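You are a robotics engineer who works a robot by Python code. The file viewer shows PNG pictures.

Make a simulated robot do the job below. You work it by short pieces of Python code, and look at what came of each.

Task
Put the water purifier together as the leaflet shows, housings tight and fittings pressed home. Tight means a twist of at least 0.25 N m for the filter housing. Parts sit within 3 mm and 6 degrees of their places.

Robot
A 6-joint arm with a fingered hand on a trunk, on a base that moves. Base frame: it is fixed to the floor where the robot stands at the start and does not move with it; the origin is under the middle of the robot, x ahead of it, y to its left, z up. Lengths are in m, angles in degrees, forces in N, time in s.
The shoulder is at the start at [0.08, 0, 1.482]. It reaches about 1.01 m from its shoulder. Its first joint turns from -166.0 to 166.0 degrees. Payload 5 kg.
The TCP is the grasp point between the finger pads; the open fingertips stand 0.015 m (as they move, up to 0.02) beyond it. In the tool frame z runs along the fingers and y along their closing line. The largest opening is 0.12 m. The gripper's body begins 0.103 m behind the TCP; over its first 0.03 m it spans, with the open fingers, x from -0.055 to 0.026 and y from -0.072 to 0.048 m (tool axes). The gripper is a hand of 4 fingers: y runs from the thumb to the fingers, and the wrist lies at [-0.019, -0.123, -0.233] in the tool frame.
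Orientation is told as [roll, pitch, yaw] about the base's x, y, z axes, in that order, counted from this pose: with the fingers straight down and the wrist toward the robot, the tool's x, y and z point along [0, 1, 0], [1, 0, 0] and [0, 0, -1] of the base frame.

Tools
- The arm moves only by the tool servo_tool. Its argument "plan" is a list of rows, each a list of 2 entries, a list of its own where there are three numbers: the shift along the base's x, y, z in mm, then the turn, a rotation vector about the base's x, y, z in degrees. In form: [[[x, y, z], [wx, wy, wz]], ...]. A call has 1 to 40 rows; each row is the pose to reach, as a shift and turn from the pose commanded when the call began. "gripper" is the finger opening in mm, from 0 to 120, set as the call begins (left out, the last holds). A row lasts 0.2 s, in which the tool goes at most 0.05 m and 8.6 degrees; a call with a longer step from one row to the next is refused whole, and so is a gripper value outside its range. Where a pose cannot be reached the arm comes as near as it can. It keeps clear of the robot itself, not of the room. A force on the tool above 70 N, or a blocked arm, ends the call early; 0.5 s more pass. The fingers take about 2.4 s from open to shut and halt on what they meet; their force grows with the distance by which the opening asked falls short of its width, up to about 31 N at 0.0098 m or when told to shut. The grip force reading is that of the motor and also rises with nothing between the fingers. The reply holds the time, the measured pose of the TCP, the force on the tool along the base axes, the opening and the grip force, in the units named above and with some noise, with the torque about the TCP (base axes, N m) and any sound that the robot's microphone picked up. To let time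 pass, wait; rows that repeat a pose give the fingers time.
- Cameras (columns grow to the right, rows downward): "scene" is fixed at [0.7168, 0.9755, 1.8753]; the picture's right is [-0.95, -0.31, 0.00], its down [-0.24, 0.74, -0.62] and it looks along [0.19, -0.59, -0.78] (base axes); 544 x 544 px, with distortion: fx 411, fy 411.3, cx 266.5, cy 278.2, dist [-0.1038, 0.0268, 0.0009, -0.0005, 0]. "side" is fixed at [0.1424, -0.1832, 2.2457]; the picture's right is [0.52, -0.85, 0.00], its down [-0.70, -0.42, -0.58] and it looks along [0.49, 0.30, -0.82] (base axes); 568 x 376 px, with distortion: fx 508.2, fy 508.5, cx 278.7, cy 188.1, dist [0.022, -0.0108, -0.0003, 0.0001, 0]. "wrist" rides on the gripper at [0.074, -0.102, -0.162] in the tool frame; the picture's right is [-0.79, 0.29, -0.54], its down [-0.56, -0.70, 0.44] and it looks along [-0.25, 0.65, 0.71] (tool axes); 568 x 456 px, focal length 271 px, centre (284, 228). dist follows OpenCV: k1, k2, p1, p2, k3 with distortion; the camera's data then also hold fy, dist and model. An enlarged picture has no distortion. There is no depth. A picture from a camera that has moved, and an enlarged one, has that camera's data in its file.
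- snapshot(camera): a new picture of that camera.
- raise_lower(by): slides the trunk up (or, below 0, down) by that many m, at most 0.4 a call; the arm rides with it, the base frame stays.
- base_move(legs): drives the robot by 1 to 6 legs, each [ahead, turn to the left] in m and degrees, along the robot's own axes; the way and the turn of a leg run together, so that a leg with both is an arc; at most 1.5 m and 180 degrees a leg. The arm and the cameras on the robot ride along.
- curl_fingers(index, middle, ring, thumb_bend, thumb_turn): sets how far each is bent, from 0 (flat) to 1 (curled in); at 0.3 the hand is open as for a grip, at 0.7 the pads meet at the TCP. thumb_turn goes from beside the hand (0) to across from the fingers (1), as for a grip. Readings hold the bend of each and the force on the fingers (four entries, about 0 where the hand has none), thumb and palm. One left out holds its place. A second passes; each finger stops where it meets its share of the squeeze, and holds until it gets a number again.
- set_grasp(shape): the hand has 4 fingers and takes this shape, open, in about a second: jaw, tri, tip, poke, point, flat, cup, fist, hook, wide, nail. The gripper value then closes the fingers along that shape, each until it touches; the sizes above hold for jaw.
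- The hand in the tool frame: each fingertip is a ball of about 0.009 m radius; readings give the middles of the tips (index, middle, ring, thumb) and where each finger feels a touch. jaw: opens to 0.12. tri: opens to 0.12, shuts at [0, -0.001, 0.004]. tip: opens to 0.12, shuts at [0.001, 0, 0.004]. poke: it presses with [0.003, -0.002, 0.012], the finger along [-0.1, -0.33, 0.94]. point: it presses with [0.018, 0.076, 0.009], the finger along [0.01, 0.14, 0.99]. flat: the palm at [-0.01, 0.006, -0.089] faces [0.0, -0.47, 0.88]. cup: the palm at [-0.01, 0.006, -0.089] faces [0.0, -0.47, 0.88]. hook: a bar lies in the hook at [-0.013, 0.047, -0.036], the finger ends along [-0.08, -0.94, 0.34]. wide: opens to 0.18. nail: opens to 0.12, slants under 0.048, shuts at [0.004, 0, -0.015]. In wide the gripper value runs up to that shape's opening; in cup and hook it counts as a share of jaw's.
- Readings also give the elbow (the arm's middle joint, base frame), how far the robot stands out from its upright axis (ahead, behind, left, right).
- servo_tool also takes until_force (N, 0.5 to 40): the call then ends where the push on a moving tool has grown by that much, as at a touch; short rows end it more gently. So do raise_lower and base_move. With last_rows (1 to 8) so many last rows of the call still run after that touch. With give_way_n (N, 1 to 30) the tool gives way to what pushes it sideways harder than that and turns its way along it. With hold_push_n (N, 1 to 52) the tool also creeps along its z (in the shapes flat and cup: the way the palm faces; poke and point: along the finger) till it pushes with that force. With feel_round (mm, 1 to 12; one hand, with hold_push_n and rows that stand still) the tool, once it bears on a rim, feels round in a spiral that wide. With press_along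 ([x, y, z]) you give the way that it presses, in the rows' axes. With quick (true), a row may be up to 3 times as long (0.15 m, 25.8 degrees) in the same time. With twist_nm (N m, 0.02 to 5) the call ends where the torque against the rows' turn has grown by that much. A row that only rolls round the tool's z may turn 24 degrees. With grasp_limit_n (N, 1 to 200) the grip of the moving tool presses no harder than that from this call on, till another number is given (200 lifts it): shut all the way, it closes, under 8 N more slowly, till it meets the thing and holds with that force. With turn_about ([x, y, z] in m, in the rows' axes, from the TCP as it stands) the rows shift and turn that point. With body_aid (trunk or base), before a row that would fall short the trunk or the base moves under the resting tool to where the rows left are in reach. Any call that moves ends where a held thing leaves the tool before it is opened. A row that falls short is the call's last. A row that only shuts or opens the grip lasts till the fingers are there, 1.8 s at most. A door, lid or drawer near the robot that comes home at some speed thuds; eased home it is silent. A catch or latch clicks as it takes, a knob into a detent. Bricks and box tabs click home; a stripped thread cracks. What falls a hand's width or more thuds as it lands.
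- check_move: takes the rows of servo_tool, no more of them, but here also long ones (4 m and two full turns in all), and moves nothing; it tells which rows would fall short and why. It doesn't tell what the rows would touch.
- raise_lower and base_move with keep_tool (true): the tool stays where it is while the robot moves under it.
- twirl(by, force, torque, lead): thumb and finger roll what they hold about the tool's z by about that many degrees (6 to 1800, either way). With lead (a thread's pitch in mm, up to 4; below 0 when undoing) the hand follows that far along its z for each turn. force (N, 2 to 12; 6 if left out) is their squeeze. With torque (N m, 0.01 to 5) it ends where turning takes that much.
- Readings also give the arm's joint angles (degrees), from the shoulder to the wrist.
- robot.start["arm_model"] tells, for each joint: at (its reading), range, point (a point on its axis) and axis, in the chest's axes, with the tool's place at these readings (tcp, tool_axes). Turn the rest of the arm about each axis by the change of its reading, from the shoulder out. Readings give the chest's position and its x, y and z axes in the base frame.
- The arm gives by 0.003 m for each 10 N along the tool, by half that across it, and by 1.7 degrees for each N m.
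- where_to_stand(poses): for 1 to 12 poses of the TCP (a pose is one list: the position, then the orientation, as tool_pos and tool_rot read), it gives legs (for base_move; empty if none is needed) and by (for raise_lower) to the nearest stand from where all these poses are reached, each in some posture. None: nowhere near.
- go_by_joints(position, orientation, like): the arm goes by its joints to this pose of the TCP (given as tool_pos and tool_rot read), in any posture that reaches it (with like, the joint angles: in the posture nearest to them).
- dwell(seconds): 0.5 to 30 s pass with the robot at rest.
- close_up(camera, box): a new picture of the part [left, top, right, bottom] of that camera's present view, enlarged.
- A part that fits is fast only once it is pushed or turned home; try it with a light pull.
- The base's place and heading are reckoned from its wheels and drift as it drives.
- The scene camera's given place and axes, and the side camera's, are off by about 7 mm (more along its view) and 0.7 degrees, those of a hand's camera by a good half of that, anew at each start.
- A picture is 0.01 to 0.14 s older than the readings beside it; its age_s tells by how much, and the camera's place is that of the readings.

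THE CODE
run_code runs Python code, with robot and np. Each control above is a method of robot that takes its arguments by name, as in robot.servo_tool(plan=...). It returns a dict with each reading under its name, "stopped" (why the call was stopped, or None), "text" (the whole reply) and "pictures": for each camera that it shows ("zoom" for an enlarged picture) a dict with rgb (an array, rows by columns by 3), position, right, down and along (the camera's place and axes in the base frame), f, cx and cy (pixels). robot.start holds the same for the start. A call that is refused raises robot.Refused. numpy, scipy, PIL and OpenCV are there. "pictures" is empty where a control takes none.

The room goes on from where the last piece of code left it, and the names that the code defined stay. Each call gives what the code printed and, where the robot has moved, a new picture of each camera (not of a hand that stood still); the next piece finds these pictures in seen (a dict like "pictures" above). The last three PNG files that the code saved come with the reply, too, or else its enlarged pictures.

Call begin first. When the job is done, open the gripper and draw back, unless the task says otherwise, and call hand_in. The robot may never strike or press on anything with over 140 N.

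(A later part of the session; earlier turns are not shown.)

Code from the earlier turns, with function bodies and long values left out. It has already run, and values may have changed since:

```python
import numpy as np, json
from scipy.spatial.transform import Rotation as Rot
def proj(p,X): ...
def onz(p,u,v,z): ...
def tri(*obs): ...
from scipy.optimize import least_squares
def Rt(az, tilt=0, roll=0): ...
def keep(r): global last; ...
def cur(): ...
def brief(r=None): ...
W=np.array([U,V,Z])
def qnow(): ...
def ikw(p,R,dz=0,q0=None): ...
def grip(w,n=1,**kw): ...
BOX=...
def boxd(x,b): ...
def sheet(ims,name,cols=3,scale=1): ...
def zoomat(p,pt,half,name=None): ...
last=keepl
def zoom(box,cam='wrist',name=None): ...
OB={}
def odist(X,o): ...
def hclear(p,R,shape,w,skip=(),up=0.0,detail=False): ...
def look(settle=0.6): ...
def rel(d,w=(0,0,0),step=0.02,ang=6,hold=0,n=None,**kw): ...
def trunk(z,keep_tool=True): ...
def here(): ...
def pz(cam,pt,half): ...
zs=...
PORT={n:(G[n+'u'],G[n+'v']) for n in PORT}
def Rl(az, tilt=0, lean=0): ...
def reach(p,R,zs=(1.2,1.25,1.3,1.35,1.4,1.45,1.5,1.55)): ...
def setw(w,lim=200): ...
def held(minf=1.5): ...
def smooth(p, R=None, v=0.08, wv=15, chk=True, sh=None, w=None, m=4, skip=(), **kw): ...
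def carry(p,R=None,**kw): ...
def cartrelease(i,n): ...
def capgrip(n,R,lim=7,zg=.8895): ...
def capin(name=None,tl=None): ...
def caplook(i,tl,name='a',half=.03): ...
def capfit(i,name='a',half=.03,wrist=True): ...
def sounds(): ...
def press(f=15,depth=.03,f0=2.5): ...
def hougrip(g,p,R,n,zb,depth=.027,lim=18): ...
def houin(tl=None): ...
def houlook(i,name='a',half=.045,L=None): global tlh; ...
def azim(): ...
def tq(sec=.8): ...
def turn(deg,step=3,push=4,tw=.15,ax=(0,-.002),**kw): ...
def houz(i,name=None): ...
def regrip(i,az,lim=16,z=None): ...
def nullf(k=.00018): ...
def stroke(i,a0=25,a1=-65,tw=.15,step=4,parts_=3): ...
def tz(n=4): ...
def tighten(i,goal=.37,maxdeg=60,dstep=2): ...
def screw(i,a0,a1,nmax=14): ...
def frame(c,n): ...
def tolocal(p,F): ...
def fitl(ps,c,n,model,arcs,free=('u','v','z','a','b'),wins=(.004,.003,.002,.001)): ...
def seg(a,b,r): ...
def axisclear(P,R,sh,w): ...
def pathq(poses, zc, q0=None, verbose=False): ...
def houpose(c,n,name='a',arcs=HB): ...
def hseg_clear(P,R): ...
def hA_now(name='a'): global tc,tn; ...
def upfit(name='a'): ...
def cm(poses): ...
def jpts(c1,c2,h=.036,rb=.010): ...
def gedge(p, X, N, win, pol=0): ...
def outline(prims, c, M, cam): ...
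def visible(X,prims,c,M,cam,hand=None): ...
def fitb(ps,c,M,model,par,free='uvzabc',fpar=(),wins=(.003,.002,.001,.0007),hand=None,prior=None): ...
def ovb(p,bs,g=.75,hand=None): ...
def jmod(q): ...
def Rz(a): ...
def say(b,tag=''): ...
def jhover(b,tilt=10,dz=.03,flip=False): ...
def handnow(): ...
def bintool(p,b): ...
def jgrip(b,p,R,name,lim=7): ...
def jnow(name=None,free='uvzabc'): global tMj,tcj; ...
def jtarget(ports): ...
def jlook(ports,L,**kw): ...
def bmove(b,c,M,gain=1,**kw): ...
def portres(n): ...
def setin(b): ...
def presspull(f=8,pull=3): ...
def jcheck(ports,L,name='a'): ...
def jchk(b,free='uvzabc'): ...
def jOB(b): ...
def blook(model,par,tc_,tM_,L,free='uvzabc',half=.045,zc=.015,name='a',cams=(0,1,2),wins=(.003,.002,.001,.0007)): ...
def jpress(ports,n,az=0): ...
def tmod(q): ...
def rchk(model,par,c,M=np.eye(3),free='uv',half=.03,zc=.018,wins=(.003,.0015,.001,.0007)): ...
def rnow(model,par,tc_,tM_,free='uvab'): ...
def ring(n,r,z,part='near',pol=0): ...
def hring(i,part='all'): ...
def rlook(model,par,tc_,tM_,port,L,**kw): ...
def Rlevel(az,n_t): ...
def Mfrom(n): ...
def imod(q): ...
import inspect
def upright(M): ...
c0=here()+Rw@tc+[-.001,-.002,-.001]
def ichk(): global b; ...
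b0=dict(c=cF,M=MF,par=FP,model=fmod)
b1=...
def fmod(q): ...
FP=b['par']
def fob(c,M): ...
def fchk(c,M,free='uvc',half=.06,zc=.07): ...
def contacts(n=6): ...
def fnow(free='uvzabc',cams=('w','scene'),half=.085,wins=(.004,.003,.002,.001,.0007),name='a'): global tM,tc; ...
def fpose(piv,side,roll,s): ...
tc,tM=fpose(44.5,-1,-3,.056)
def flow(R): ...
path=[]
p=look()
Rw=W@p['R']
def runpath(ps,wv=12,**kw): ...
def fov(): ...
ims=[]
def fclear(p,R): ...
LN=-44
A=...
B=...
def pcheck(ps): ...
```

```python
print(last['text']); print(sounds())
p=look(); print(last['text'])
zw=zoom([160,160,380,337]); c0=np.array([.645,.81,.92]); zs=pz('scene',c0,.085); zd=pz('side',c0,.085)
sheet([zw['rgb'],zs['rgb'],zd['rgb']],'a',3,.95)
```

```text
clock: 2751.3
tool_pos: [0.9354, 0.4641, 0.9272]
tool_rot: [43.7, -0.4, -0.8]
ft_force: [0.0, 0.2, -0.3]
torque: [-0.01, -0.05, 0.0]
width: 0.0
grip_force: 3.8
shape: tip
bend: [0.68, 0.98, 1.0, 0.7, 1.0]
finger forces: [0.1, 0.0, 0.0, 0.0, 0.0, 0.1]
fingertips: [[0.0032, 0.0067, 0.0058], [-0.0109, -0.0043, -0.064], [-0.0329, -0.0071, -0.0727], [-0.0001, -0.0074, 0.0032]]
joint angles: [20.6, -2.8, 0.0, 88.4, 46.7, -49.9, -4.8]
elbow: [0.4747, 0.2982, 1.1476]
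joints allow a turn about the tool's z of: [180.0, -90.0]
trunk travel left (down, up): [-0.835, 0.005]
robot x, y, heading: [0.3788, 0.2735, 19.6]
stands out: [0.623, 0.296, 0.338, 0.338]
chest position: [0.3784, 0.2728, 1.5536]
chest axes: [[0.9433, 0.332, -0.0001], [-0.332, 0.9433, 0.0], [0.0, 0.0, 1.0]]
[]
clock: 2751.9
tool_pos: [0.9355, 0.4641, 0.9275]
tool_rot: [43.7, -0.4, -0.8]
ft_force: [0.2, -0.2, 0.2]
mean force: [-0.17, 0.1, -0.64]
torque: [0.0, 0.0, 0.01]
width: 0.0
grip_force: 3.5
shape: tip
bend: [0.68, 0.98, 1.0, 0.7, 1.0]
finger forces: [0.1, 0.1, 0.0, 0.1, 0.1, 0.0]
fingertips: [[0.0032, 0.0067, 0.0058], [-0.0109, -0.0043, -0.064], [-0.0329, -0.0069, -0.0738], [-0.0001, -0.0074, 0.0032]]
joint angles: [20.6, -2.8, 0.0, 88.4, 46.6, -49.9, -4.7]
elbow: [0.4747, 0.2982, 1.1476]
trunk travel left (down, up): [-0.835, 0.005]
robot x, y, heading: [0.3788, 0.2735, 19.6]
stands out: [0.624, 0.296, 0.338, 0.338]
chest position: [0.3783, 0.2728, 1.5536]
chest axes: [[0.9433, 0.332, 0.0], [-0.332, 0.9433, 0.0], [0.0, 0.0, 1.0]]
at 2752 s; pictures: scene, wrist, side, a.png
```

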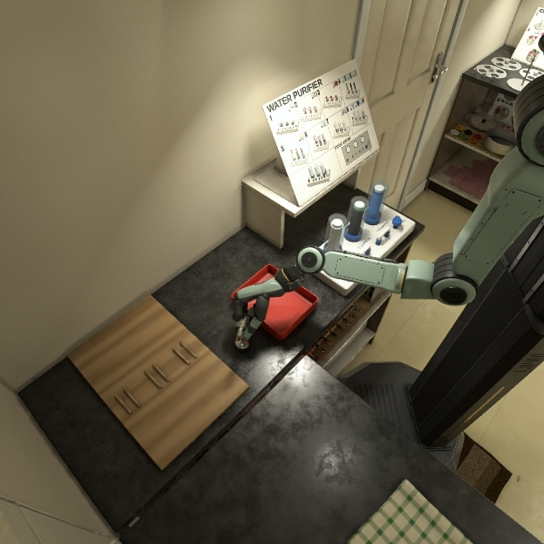

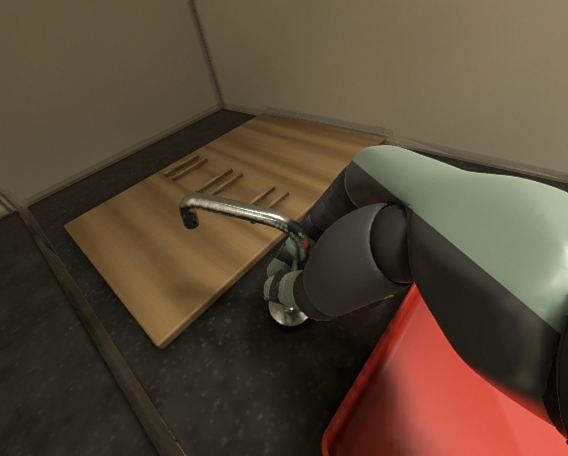

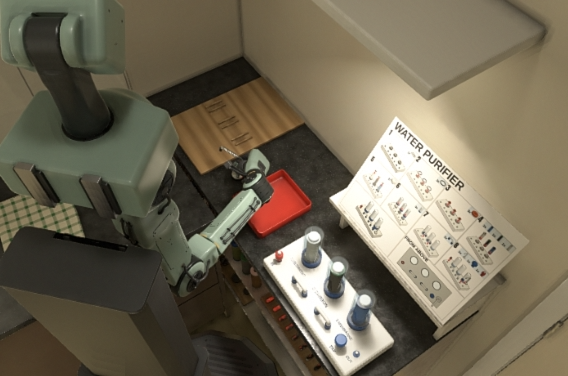

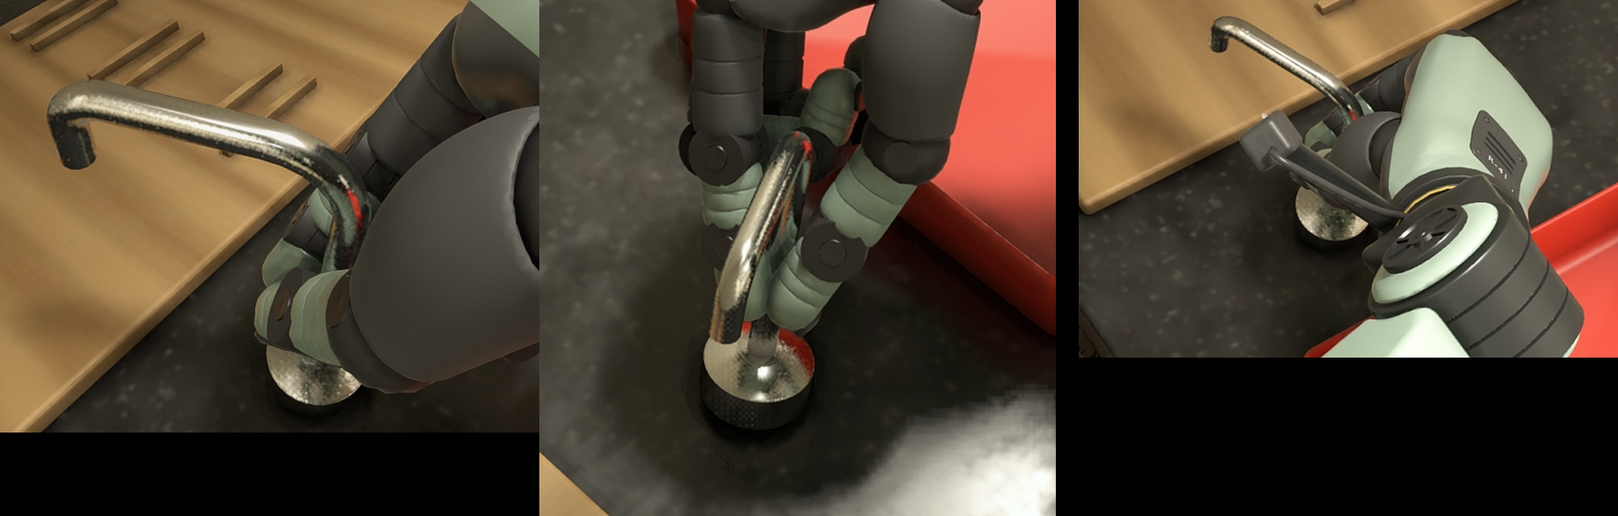

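```python
hd=handnow()
c0=W@np.array(onz(zs,(760-539)/.95,(363)/.95,.8577+.0143)); c0[2]=.8577; print(c0)
tp=W@np.array(onz(zs,(727-539)/.95,340/.95,.8577+.107)); yw=np.degrees(np.arctan2(*(tp-c0)[1::-1])); print(tp,yw)
MU=lambda a:Rot.from_euler('z',a,degrees=True).as_matrix()
b=fitb([zs,zd],c0,MU(yw),fmod,FP,'uvc',hand=hd); say(b); cF,MF=b['c'],b['M']
OB['fau']=fob(cF,MF)
R_=cur()[1]; P=here(); back=np.array([np.cos(np.radians(-65)),np.sin(np.radians(-65)),0])
for w in (0,15,30): print(w,hclear(P,R_,'tip',w,detail=True))
print([hclear(P+back*k+[0,0,k*.6],R_,'tip',30) for k in (.01,.02,.03,.05)])
sheet([ovb(z,[b],1,hand=None) for z in (zw,zs,zd)],'a',3,.95)
```

```text
[0.6444 0.829  0.8577]
[0.6176 0.8634 0.9647] 127.87215645102007
 c [0.6449 0.8285 0.8577] yaw 130.7 up tilt [0. 0.] err 0.27 136
0 [('fau', -1.8), ('tray', 39.5), ('top', 57.0)]
15 [('fau', -1.3), ('tray', 39.5), ('top', 57.0)]
30 [('fau', 5.8), ('tray', 39.5), ('top', 56.4)]
[(7.7, 'fau'), (13.5, 'fau'), (21.3, 'fau'), (38.8, 'fau')]
at 2752 s; pictures: a.png
```

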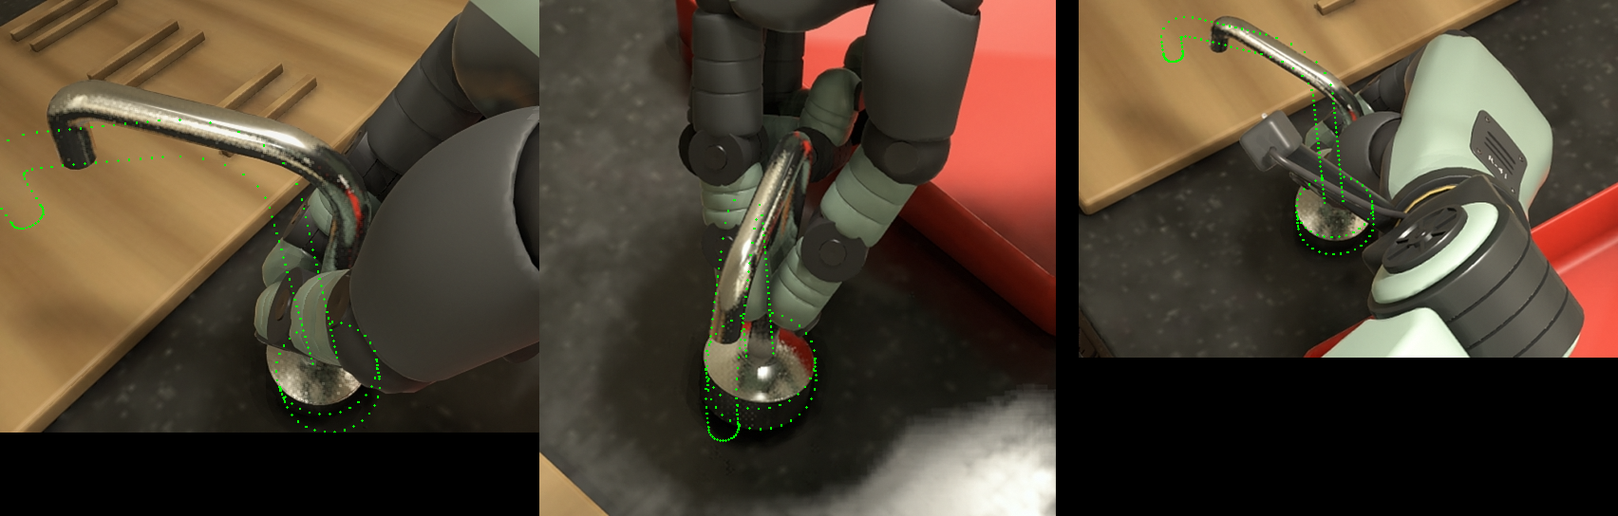

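```python
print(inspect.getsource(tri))
def ptfit(obs,c,M):
    def un(y): return c+y[:3],Rot.from_rotvec(y[3:]).as_matrix()@M
    def f(y):
        c_,M_=un(y); return np.concatenate([proj(p_,(c_+M_@np.array(x))@W)[0]-np.array(px) for p_,x,px in obs])
    s=least_squares(f,np.zeros(6),x_scale=[.001]*3+[.02]*3); print('res',s.fun.round(1)); return un(s.x)
k=.95; tipx=(.0747,0,.1068); topb=(0,0,.0143)
obs=[(zw,tipx,(79/k,162/k)),(zs,tipx,((727-539)/k,335/k)),(zd,tipx,((1219-1078)/k,47/k)),(zs,topb,((760-539)/k,357/k)),(zd,topb,((1334-1078)/k,208/k)),(zw,topb,(316/k,360/k)),
     (zw,(.0709,0,.127),(72/k,103/k)),(zd,(.0709,0,.127),((1221-1078)/k,25/k))]
c1,M1=ptfit(obs,cF,MF); print(c1,np.degrees(M1[:2,2]))
b=fitb([zw,zs,zd],c1,M1,fmod,FP,'uvzabc',hand=hd); say(b); cF,MF=b['c'],b['M']
Rw=W@p['R']; tc,tM=bintool(p,b); print(tc,tM)
for s in (0,.05,.07,.08,.09,.1): print(s,((tc+tM@[0,0,s])*1000).round(1))
print('lowest',p['P'][2]+flow(p['R']))
contacts(4)
sheet([ovb(z,[b],1,hand=None) for z in (zw,zs,zd)],'a',3,.95)
```

```text
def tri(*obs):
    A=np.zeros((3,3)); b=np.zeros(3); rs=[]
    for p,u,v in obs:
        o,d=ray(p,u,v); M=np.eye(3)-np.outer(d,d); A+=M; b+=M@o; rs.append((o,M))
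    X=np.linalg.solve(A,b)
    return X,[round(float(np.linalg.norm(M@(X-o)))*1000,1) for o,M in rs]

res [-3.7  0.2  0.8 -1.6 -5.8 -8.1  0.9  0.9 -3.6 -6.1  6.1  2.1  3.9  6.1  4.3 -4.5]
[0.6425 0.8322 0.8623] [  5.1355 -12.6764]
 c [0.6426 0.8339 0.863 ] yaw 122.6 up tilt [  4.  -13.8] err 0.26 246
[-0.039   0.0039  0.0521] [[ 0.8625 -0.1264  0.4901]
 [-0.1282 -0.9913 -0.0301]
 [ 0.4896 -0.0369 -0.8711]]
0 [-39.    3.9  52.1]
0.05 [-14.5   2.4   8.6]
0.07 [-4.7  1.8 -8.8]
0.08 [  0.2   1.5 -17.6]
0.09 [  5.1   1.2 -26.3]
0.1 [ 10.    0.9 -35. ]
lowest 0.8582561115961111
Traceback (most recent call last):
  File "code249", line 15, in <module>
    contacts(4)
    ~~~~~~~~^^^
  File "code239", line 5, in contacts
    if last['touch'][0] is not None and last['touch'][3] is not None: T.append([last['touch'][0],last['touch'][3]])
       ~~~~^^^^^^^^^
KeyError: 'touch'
at 2752 s; pictures: scene, wrist, side
```

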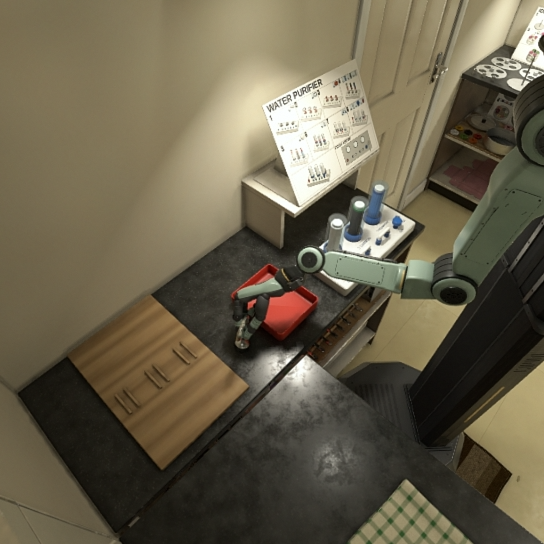

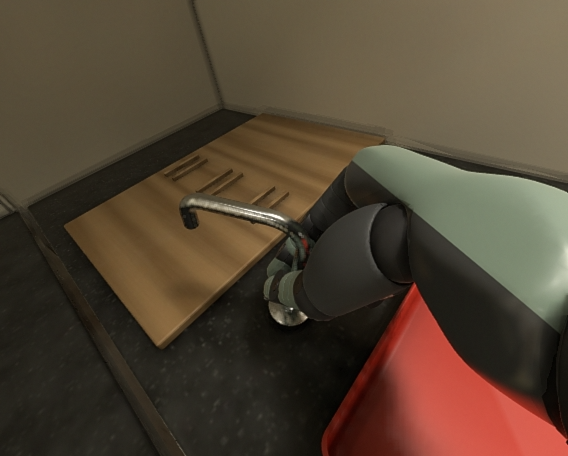

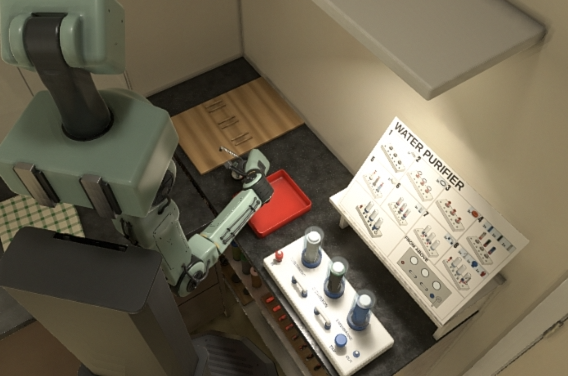

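```python
def contacts(n=4):
    T=[];F=[];FF=[]
    for k in range(n):
        keep(robot.dwell(seconds=.5)); t_=last.get('touch',[None]*4); FF.append(last['finger forces'])
        if all(t_[j] is not None for j in ((0,1,3) if last['shape']=='tri' else (0,3))): T.append([t_[j] for j in ((0,1,3) if last['shape']=='tri' else (0,3))])
        F.append(last['mean force'])
    T=np.mean(T,0)*1000 if T else None; tp=np.array(last['fingertips'])[[0,1,3] if last['shape']=='tri' else [0,3]]*1000
    print('F',np.mean(F,0).round(2),'w',last['width'],'ff',np.mean(FF,0).round(1),'tips',tp.round(1).tolist(),'touch',None if T is None else T.round(1).tolist())
contacts(6)
def ffix(c,M,free='uvzabc',wrist=True,name='a'):
    p=look(); hd=handnow(); m=c+M@[.02,0,.065]; ps=[pz('scene',m,.085),pz('side',m,.085)]
    if wrist:
        z=dict(zoomat(p,m,.07)); z['position']=z['position']-np.array([0,0,.002]); ps.append(z)
    b=fitb(ps,c,M,fmod,FP,free,hand=hd,wins=(.004,.003,.002,.001,.0007)); say(b); b['ps']=ps; b['hd']=hd; b['P']=p['P']-[0,0,.002]; b['Rw']=W@p['R']
    sheet([ovb(z,[b],1,hand=None) for z in ps],name,3,.95); return b
fw=-MF[:,2]*[1,1,0]; fw/=np.linalg.norm(fw); print(fw)
rel(fw*.008,step=.001,until_force=2); contacts(2)
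piv=cF+MF@[-.0187,0,0]; dR=Rot.from_rotvec(np.cross([0,0,1.],fw)*np.radians(7)).as_matrix()
b=ffix(piv+dR@(cF-piv),dR@MF)
```

```text
F [-0.17  0.21 -0.05] w 0.0 ff [0.1 0.  0.  0.1 0.  0. ] tips [[3.2, 6.7, 5.8], [-0.1, -7.4, 3.2]] touch None
[-0.2799  0.96   -0.    ]
F [0.11 0.23 0.02] w 0.0 ff [0.2 0.  0.1 0.  0.  0. ] tips [[3.2, 6.7, 5.8], [-0.1, -7.4, 3.2]] touch None
 c [0.6439 0.8333 0.8584] yaw 118.9 up tilt [-0.6 -8.7] err 0.21 246
at 2759 s; pictures: scene, wrist, side, a.png
```

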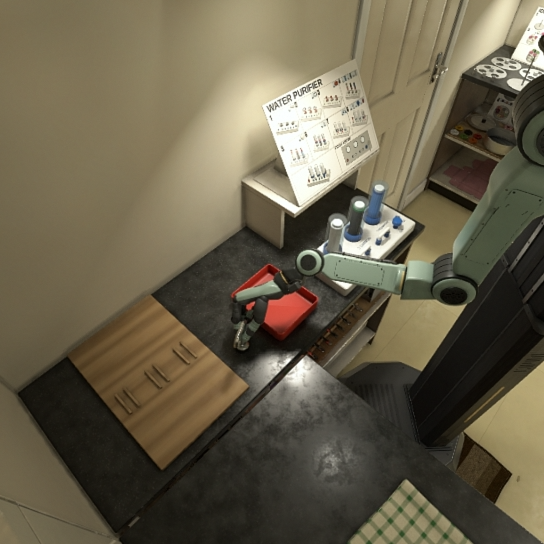

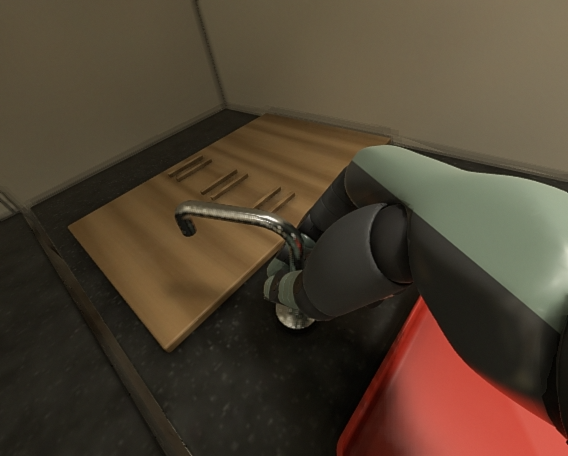

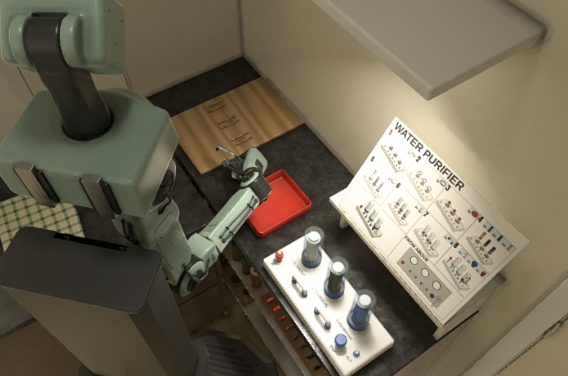

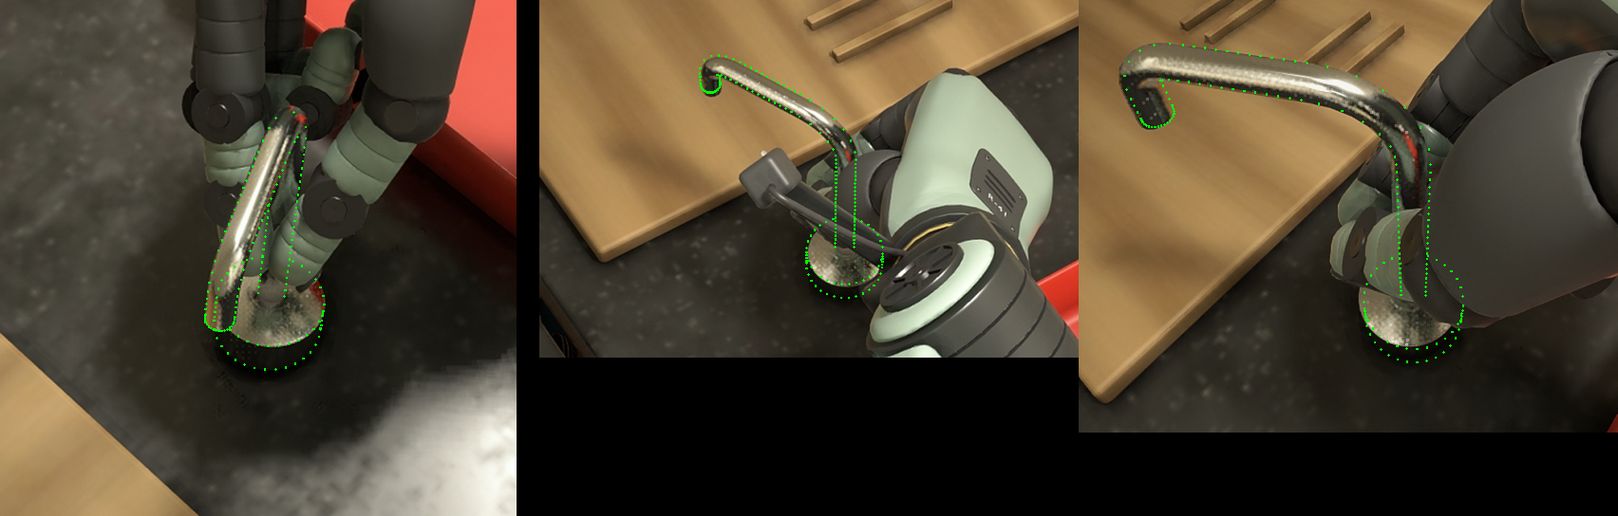

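```python
for step_ in (.006,.006):
    cF,MF=b['c'],b['M']; tl=np.degrees(np.linalg.norm(MF[:2,2]))
    fw=-MF[:,2]*[1,1,0]; fw/=np.linalg.norm(fw)
    if tl<2.5: fw=np.r_[MF[:2,0],0]; step_=.003
    rel(fw*step_,step=.001,until_force=2); contacts(2)
    piv=cF-fw*.0187; dR=Rot.from_rotvec(np.cross([0,0,1.],fw)*np.radians(min(tl,5.3))).as_matrix()
    b=ffix(piv+dR@(cF-piv),dR@MF)
```

```text
F [ 0.33  0.48 -0.5 ] w 0.0 ff [0.2 0.  0.  0.1 0.  0.1] tips [[3.2, 6.7, 5.8], [-0.1, -7.4, 3.2]] touch None
 c [0.6464 0.829  0.8555] yaw 119.5 up tilt [-1.8  0.2] err 0.24 187
F [-0.08 -0.01  0.28] w 0.0 ff [0.4 0.  0.  0.  0.  0. ] tips [[3.2, 6.7, 5.8], [-0.1, -7.4, 3.2]] touch None
 c [0.6467 0.829  0.8554] yaw 116.6 up tilt [-4.1  1. ] err 0.22 169
at 2764 s; pictures: scene, wrist, side, a.png
```

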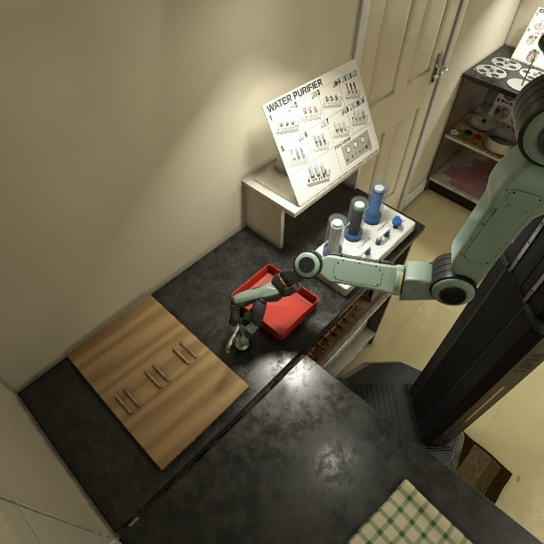

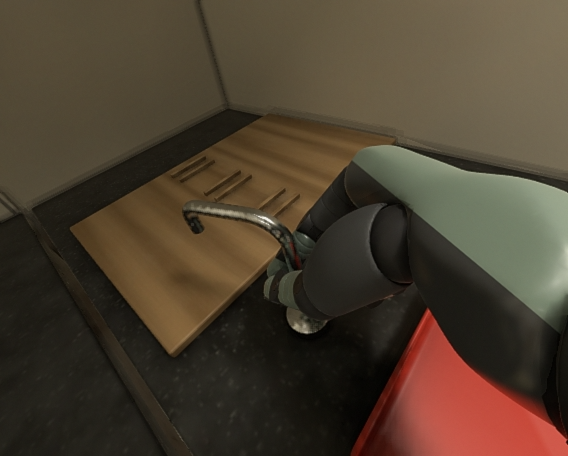

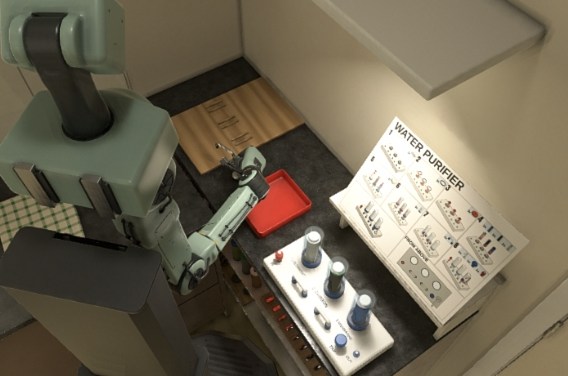

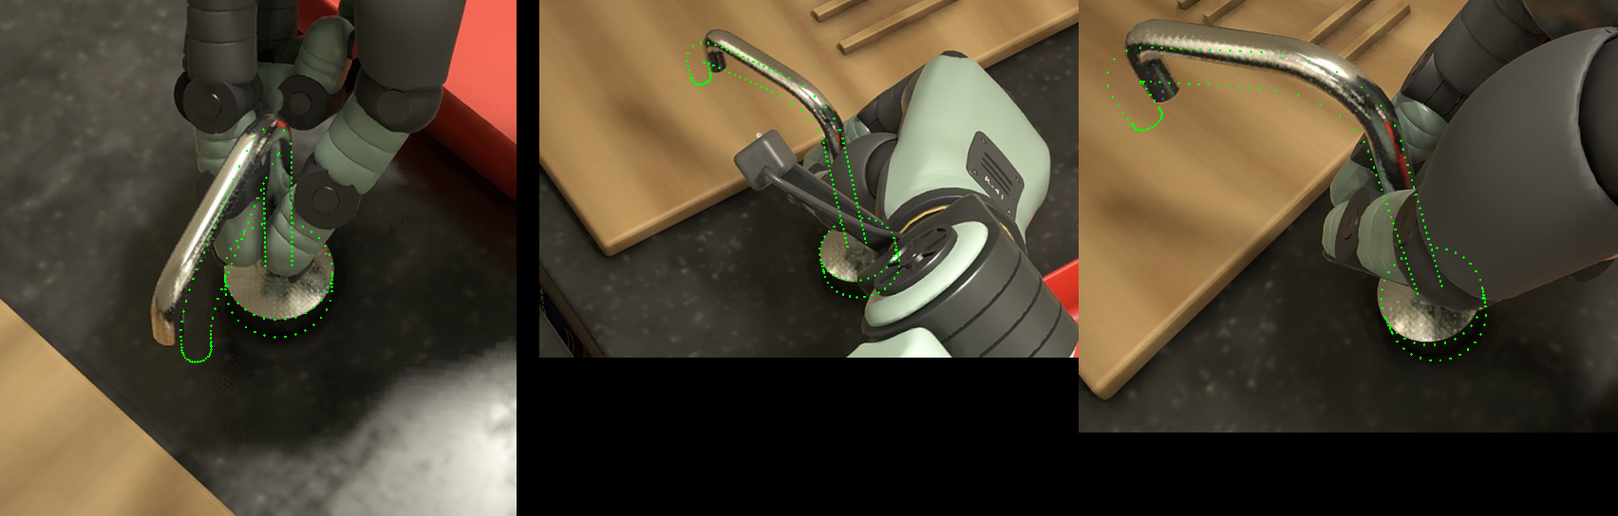

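```python
zs,zd,zw=b['ps']; k=.95; cor=(.0709,0,.127)
obs=[(zw,tipx,((1168-1078)/k,93/k)),(zs,tipx,(164/k,337/k)),(zd,tipx,((717-539)/k,66/k)),(zs,topb,(279/k,276/k)),(zw,topb,((1430-1078)/k,296/k)),(zd,topb,((856-539)/k,254/k)),
     (zw,cor,((1142-1078)/k,40/k)),(zd,cor,((713-539)/k,40/k))]
c1,M1=ptfit(obs,b['c'],b['M']); print(c1,np.degrees(M1[:2,2]))
b1=fitb([zs,zd,zw],c1,M1,fmod,FP,'uvzabc',hand=b['hd']); say(b1)
b2=fitb([zs,zd],c1,M1,fmod,FP,'uvzabc',hand=b['hd']); say(b2)
b.update(b1); tc,tM=setin(b)
for s in (0,.05,.06,.07,.08,.09,.1): print(s,((tc+tM@[0,0,s])*1000).round(1))
sheet([ovb(z,[b1],1,hand=None) for z in (zs,zd,zw)],'a',3,.95)
```

```text
res [-3.2 -1.1  0.3 -0.3 -2.  -4.9  1.3 -2.2 -1.7  0.7 -0.5 -3.5  4.6  6.4  1.9 -2.1]
[0.6454 0.8293 0.8549] [-2.808   1.0556]
 c [0.6459 0.8297 0.8572] yaw 109.7 up tilt [-2.9  0.4] err 0.24 259
 c [0.6467 0.8289 0.8548] yaw 108.8 up tilt [-3.2  0.2] err 0.21 195
0 [-56.    3.4  40.8]
0.05 [-20.5   1.6   5.6]
0.06 [-13.4   1.2  -1.4]
0.07 [-6.3  0.9 -8.5]
0.08 [  0.8   0.5 -15.5]
0.09 [  7.9   0.1 -22.5]
0.1 [ 15.   -0.2 -29.5]
at 2764 s; pictures: a.png
```

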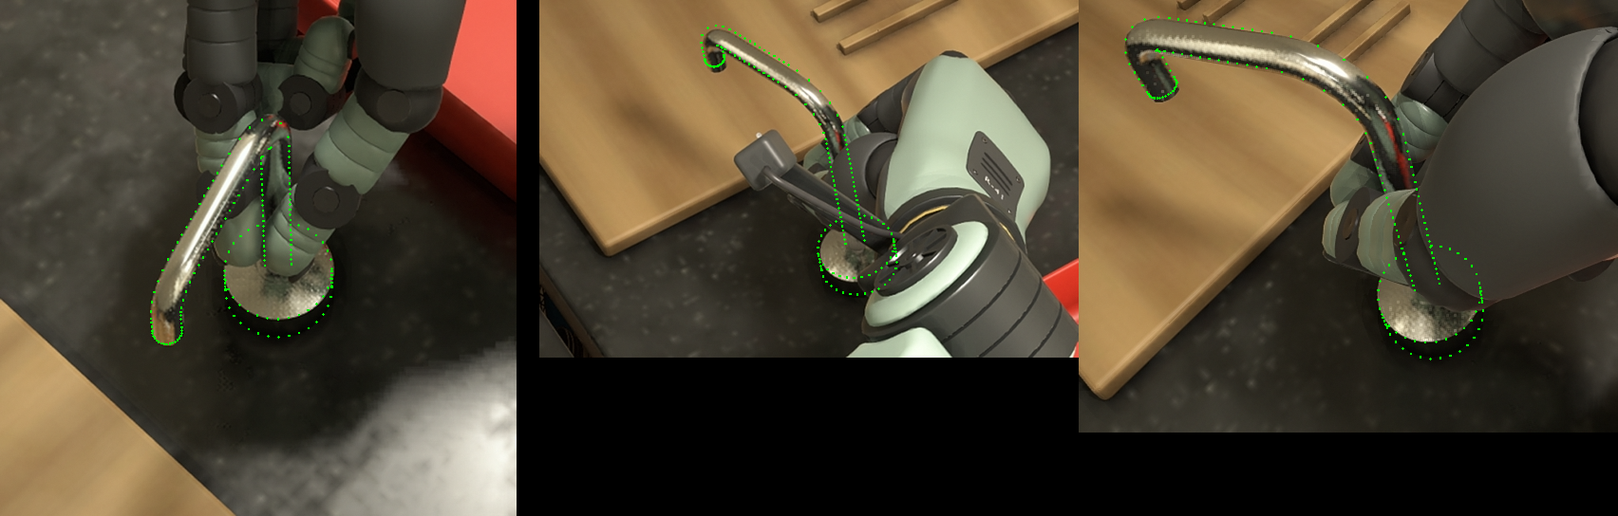

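```python
rel([.004,.0005,0],step=.001,until_force=2); contacts(3)
b=ffix(np.r_[.6465,.8295,.8577],MU(109.7),name='b')
if np.degrees(np.linalg.norm(b['M'][:2,2]))<1.6:
    grip(8,2,grasp_limit_n=3); contacts(2); setw(30); contacts(2)
    b=ffix(b['c'],b['M'])
```

```text
F [0.26 0.08 0.01] w 0.0 ff [0.2 0.  0.  0.  0.  0. ] tips [[3.3, 5.5, 5.5], [0.8, -7.7, 2.4]] touch None
 c [0.646  0.8297 0.8565] yaw 108.5 up tilt [-0.7 -0.6] err 0.21 251
F [0.13 0.04 0.04] w 0.0098 ff [0. 0. 0. 0. 0. 0.] tips [[2.3, 13.6, 4.9], [0.7, -14.0, 2.9]] touch None
F [ 0.22 -0.06 -0.14] w 0.0307 ff [0.1 0.  0.  0.  0.  0.1] tips [[1.4, 23.5, 5.0], [0.0, -24.9, 3.3]] touch None
 c [0.6459 0.8298 0.8563] yaw 108.7 up tilt [ 0.3 -0.2] err 0.24 259
at 2772 s; pictures: scene, wrist, side, b.png, a.png
```

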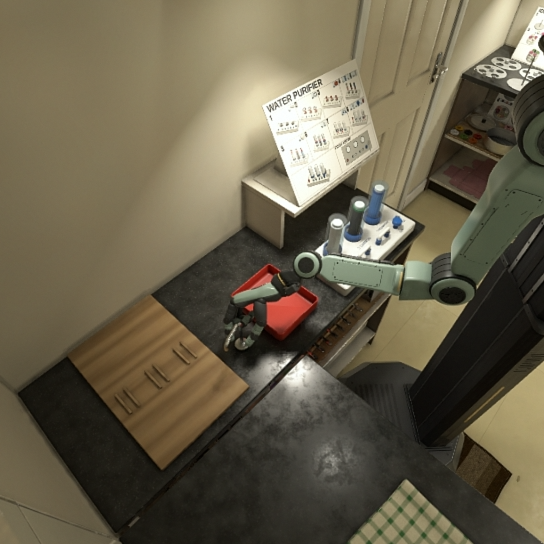

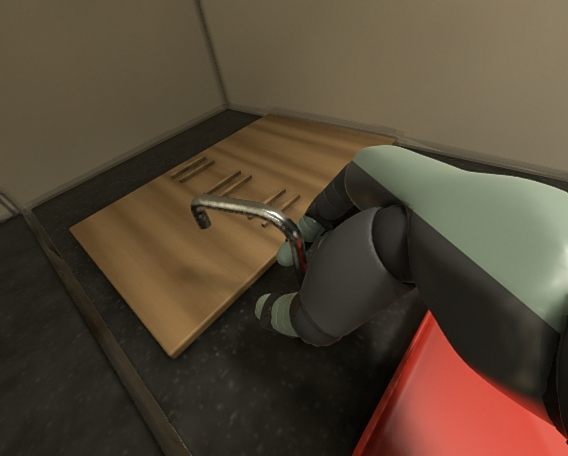

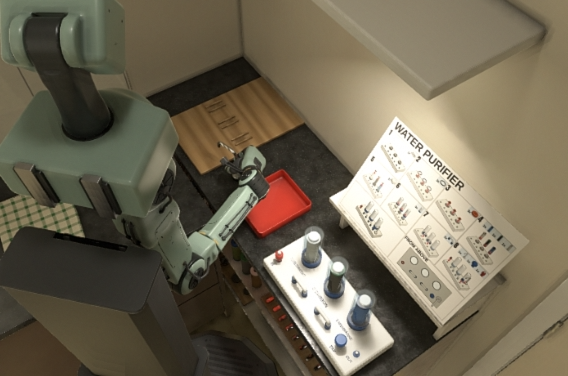

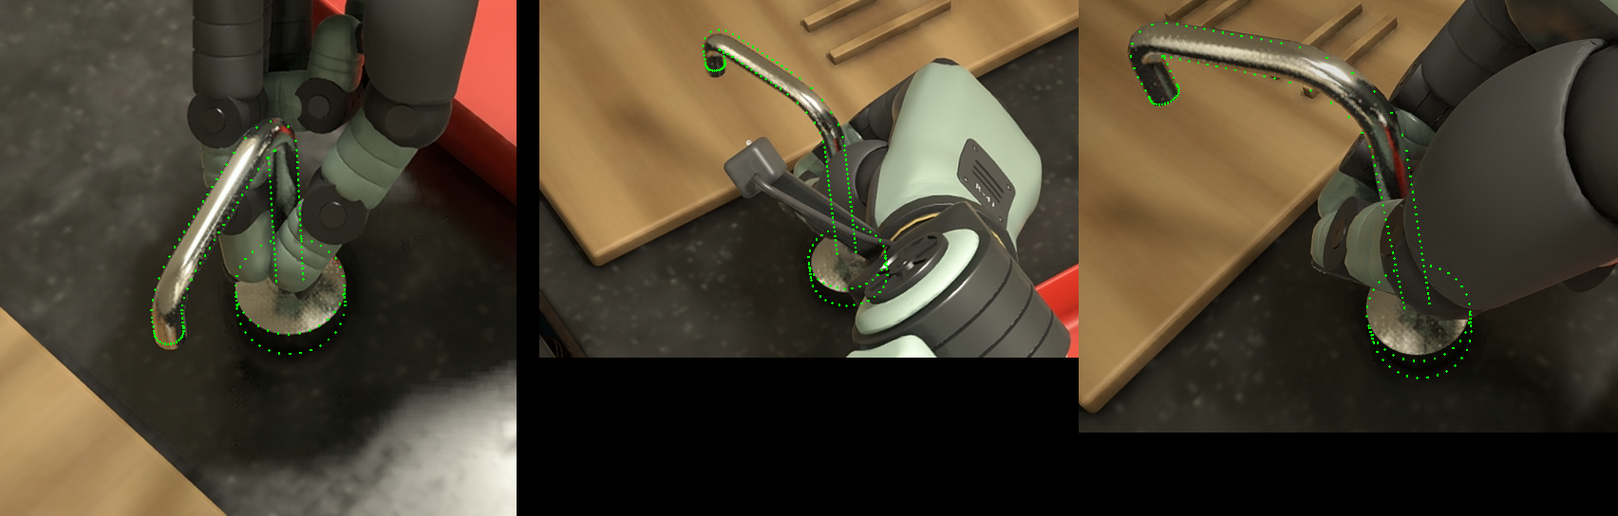

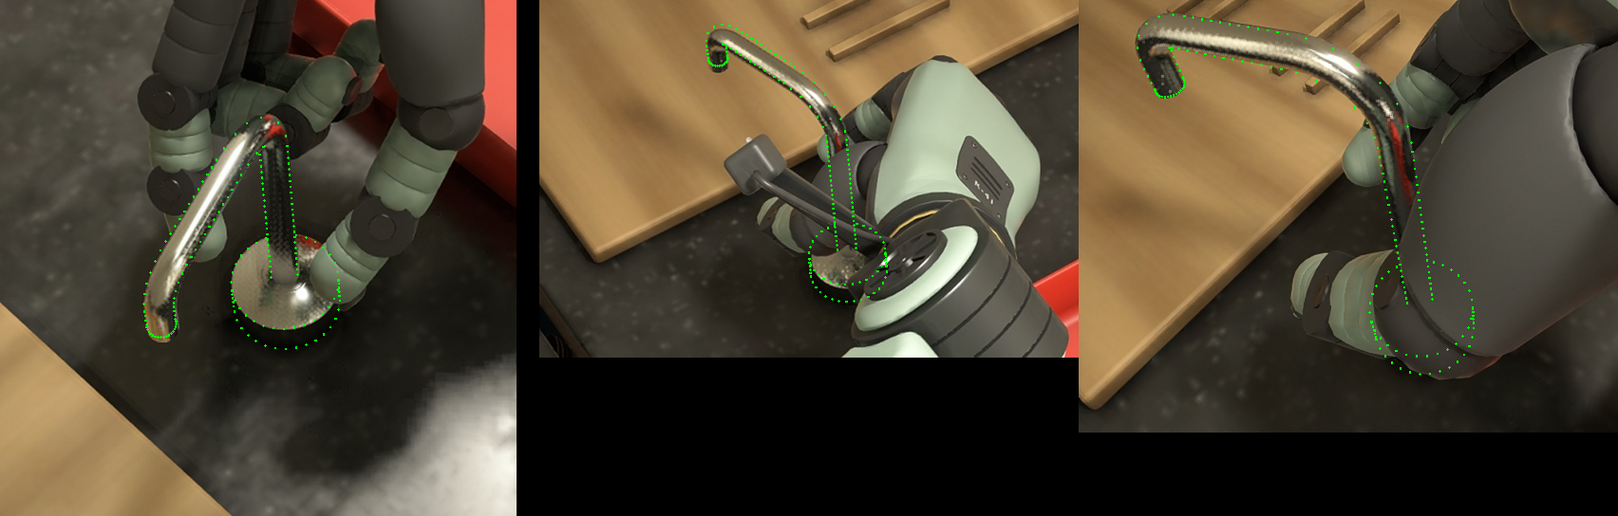

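```python
cF,MF=np.r_[b['c'][:2],.8577],MU(108.7); OB['fau']=fob(cF,MF)
P=here(); smooth(P+back*.045+[0,0,.03],v=.025,sh='tip',w=30,m=3,until_force=2)
smooth(P+back*.07+[0,0,.13],v=.05,sh='tip',w=30,m=8)
smooth([.66,.80,1.06],Rt(19),v=.05,wv=15,sh='tip',w=30,m=10); brief()
pO=np.array([PORT['pout'][0]-.026,PORT['pout'][1],1.04])
for tl in (0,-10,-15,-20,-28):
    ps=[((.68,.62,1.21),Rt(30,tl)),((.66,.42,1.21),Rt(55,tl)),((.60,.2,1.21),Rt(80,tl)),(pO+[0,0,.12],Rt(90,tl)),(pO+[0,0,.03],Rt(90,tl)),(pO,Rt(90,tl))]
    print(tl,cm(ps)); print('    ',pathq([(np.array(a),b_) for a,b_ in ps],1.555))
for tl in (0,10):
    ps=[((.68,.62,1.21),Rt(10,tl)),((.66,.42,1.21),Rt(-20,tl)),((.60,.2,1.21),Rt(-70,tl)),(pO+[0,0,.12],Rt(-90,tl)),(pO+[0,0,.03],Rt(-90,tl)),(pO,Rt(-90,tl))]
    print('az-90',tl,cm(ps)); print('    ',pathq([(np.array(a),b_) for a,b_ in ps],1.555))
```

```text
t 2782.0 uvz [0.6593 0.7998 1.0589] rot [-0.2, 0.2, -6.7] F [0.0, -0.3, 0.1] T [0.01, 0.0, -0.01] w 0.0307 g 0.1 ff [0.0, 0.1, 0.0, 0.0, 0.1, 0.0] stop None
0 would fall short: row 2, 3, 4, 5, 6 (row 2: joint 5 at its end (1 is at the shoulder); short by 0.181 m and 23.0 degrees; no clear posture reaches the last pose from here; with body_aid the robot looks for a place from which the rows are in reach)
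     (np.float64(132.3), array([  39.,    7.,    0.,   95.,   18., -115., -127.]), array([ 106.,   15.,    0.,  142.,   60., -115.,  -15.]), np.float64(13.0), (0.089, 'leaf'))
-10 would fall short: row 1, 2, 3, 4, 5, 6 (row 1: joint 5 at its end (1 is at the shoulder); short by 0.057 m and 4.0 degrees; no clear posture reaches the last pose from here; it does with the base -0.45 m ahead and 0.0 to the left; it does with the tool turned by [-28.0, -10.0, 4.0] degrees about the base axes; with body_aid the robot looks for a place from which the rows are in reach)
     (np.float64(120.7), array([  37.,    5.,    0.,  102.,   15., -115., -130.]), array([ 101.,   12.,    0.,  141.,   45., -115.,  -15.]), np.float64(13.0), (0.08, 'leaf'))
-15 would fall short: row 1, 2, 3, 4, 5, 6 (row 1: joint 5 at its end (1 is at the shoulder); short by 0.076 m and 6.0 degrees; no clear posture reaches the last pose from here; it does with the base -0.45 m ahead and 0.0 to the left; it does with the tool turned by [-27.0, 13.0, 0.0] degrees about the base axes; with body_aid the robot looks for a place from which the rows are in reach)
     (np.float64(117.8), array([  35.,    4.,    0.,  105.,   12., -115., -131.]), array([  98.,   11.,    0.,  141.,   36., -115.,  -15.]), np.float64(12.0), (0.076, 'leaf'))
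-20 would fall short: row 1, 2, 3, 4, 5, 6 (row 1: joint 5 at its end (1 is at the shoulder); short by 0.093 m and 9.0 degrees; no clear posture reaches the last pose from here; it does with the base -0.45 m ahead and 0.0 to the left; it does with the tool turned by [-27.0, 13.0, 0.0] degrees about the base axes; with body_aid the robot looks for a place from which the rows are in reach)
     (np.float64(113.8), array([  34.,    3.,    0.,  107.,   10., -115., -132.]), array([  95.,   10.,    0.,  142.,   27., -115.,  -16.]), np.float64(11.0), (0.072, 'leaf'))
-28 would fall short: row 1, 2, 3, 4, 5, 6 (row 1: joint 5 at its end (1 is at the shoulder); short by 0.112 m and 14.0 degrees; no clear posture reaches the last pose from here; it does with the base -0.3 m ahead and 0.0 to the left; it does with the tool turned by [-14.0, -4.0, 5.0] degrees about the base axes; with body_aid the robot looks for a place from which the rows are in reach)
     (np.float64(105.0), array([  32.,    2.,    0.,  109.,    6., -115., -132.]), array([  91.,   10.,    0.,  143.,   11., -115.,  -16.]), np.float64(10.0), (0.064, 'leaf'))
az-90 0 would fall short: row 2, 3, 4 (row 2: joint 3, 5 at its end (1 is at the shoulder); short by 0.151 m and 23.0 degrees; another posture of the arm reaches the last pose; with body_aid the robot looks for a place from which the rows are in reach)
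     (np.float64(14.8), array([  27.,   -1.,    0.,  119.,  -31., -115.,    7.]), array([ 82.,   9.,   0., 147.,  -9., -93.,  45.]), np.float64(7.0), (0.088, 'leaf'))
az-90 10 would fall short: row 2, 3, 4, 5, 6 (row 2: joint 3 at its end (1 is at the shoulder); short by 0.186 m and 28.0 degrees; another posture of the arm reaches the last pose; with body_aid the robot looks for a place from which the rows are in reach)
     (np.float64(27.0), array([  25.,   -5.,    0.,  119.,  -40., -109.,    8.]), array([ 77.,   4.,   0., 147., -11., -86.,  51.]), np.float64(7.0), (0.093, 'leaf'))
at 2782 s; pictures: scene, wrist, side
```

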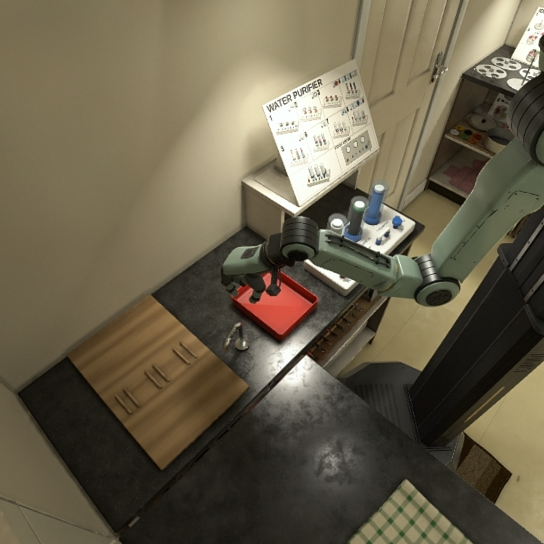

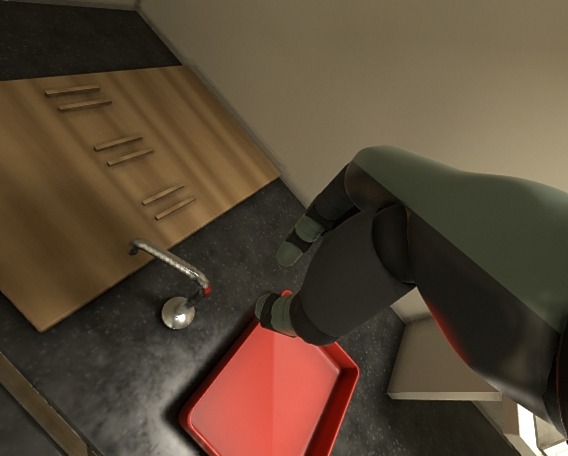

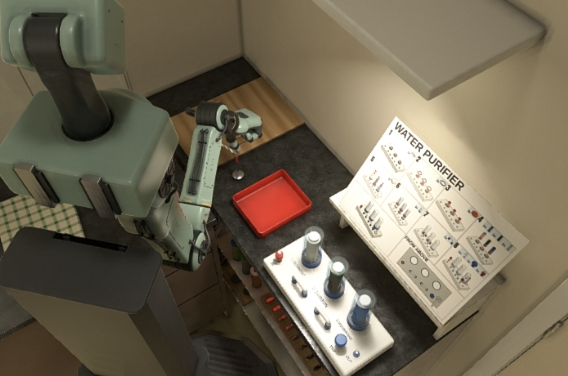

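```python
def barpose(stem,spout_az,zfoot,side=+1,tilt=0,xg=.026):
    # side +1: index toward the stem (hand az = spout+90); -1: middle toward the stem
    R=Rt(spout_az+90*side,tilt); a=np.radians(spout_az); bar=np.array([stem[0]+xg*np.cos(a),stem[1]+xg*np.sin(a),zfoot+.1305+.002]); return bar-(W@R)@np.array([0,0,.0025]),R
q0=np.array([10,45,0,60,10,-70,-10.])
for Vv in (.68,.6,.55,.5,.45,.4,.35,.3,.22,.13):
    row=[]
    for haz in (-90,-60,-30,0,20,40,60,80):
        p_,R_=barpose((.60,Vv),haz-90,.965); q,e=ikw(p_,R_,0,q0)
        row.append('%4d:%s'%(haz,'  --       ' if e>1 else '%3d/%3d/%3d'%(q[1],q[3],-q[5])))
    print(Vv,' '.join(row))
```

```text
0.68  -90:  --         -60:  --         -30:  --           0: -9/138/ 99   20: -9/139/ 93   40: -6/136/ 94   60: -1/131/100   80:  3/124/108
0.6  -90:  --         -60:  --         -30:-10/140/110    0:-15/144/ 93   20:-14/143/ 92   40: -9/139/ 97   60: -3/133/105   80:  2/126/114
0.55  -90:  --         -60:  --         -30:-15/143/104    0:-18/146/ 91   20:-14/143/ 93   40: -9/139/101   60: -3/132/110   80:  --       
0.5  -90:  --         -60:  --         -30:-18/146/ 99    0:-18/146/ 90   20:-14/143/ 96   40: -7/137/105   60: -1/131/114   80:  --       
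0.45  -90:  --         -60:-13/142/113  -30:-19/146/ 94    0:-17/145/ 92   20:-11/141/100   40: -5/135/109   60:  --          80:  --       
0.4  -90:  --         -60:-15/143/107  -30:-18/146/ 91    0:-13/142/ 95   20: -7/137/103   40: -1/131/113   60:  --          80:  --       
0.35  -90:  --         -60:-14/143/102  -30:-16/144/ 91    0: -9/139/ 98   20: -3/133/107   40:  --          60:  --          80:  --       
0.3  -90:  --         -60:-12/141/ 98  -30:-12/141/ 92    0: -4/134/101   20:  1/128/109   40:  --          60:  --          80:  --       
0.22  -90: -3/132/108  -60: -7/136/ 95  -30: -4/133/ 94    0:  3/125/103   20:  9/117/111   40:  --          60:  --          80:  --       
0.13  -90:  3/125/102  -60:  1/128/ 92  -30:  5/122/ 94    0: 13/112/103   20: 18/103/111   40:  --          60:  --          80:  --
at 2782 s; pictures: none, as the robot has not moved
```

```python
def route(zf=.968):
    K=[((.63,.70),60,zf),((.595,.60),55,zf),((.595,.50),40,zf),((.595,.40),20,zf),((.595,.30),0,zf),((.595,.22),-35,zf),((.60,.16),-70,zf),(PORT['pout'],-90,zf),(PORT['pout'],-90,.93),(PORT['pout'],-90,.904)]
    return [barpose(s,h-90,z) for s,h,z in K]
Rr=route(); R_=Rt(90); tM=(W@R_).T@MU(0); tc=(W@R_).T@(np.array([0,0,0.])-barpose((0,0),0,0)[0]); print(tc,tM.round(2))
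print(cm(Rr))
pp=Rr
for (pa,Ra),(pb,Rb) in zip(pp[:-1],pp[1:]):
    w=Rot.from_matrix(Rb@Ra.T).as_rotvec(); Q=[(pa+(pb-pa)*f,Rot.from_rotvec(w*f).as_matrix()@Ra) for f in np.linspace(0,1,12)]
    print('  ',pb.round(3),min(hclear(p_,R_,'tri',10) for p_,R_ in Q),min(fclear(p_,R_) for p_,R_ in Q))
print(pathq(pp,1.555))
for haz in (-60,-50,-40,110,120,130,140):
    p_,R_=barpose(cF[:2],haz-90 if haz>50 else haz+90,.8577,+1 if haz>50 else -1); print(haz,reach(p_,R_),cm([(p_+[0,0,.03],R_),(p_,R_)]))
```

```text
[ 0.026 -0.     0.135] [[-1.  0.  0.]
 [ 0.  1.  0.]
 [ 0.  0. -1.]]
every row is in reach
   [0.616 0.585 1.103] (128.1, 'white') (64.0, 'tray')
   [0.612 0.48  1.103] (51.9, 'white') (8.1, 'INL')
   [0.604 0.376 1.103] (39.6, 'white') (0.1, 'INL')
   [0.595 0.274 1.103] (41.8, 'green') (12.9, 'J12')
   [0.58  0.199 1.103] (46.8, 'green') (12.8, 'J34')
   [0.576 0.151 1.103] (49.8, 'blue') (14.1, 'blue')
   [0.577 0.132 1.103] (71.8, 'blue') (16.8, 'TAP')
   [0.577 0.132 1.065] (61.0, 'blue') (-1.0, 'pout')
   [0.577 0.132 1.039] (54.5, 'blue') (-23.6, 'pout')
(np.float64(0.0), array([  32.,   -9.,    0.,  119.,  -29., -106.,  -42.]), array([ 94.,   3.,   0., 139.,  32., -93.,  45.]), np.float64(9.0), (0.109, 'lshelf'))
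-60 [] would fall short: row 1 (row 1: joint 5 at its end (1 is at the shoulder); short by 0.002 m and 4.0 degrees; another posture of the arm reaches the last pose; with body_aid the robot looks for a place from which the rows are in reach)
-50 [1.55] every row is in reach
-40 [1.5, 1.55] every row is in reach
110 [1.45, 1.5, 1.55] every row is in reach
120 [1.45, 1.5, 1.55] every row is in reach
130 [1.5, 1.55] every row is in reach
140 [1.55] every row is in reach
at 2782 s; pictures: scene, wrist, side
```

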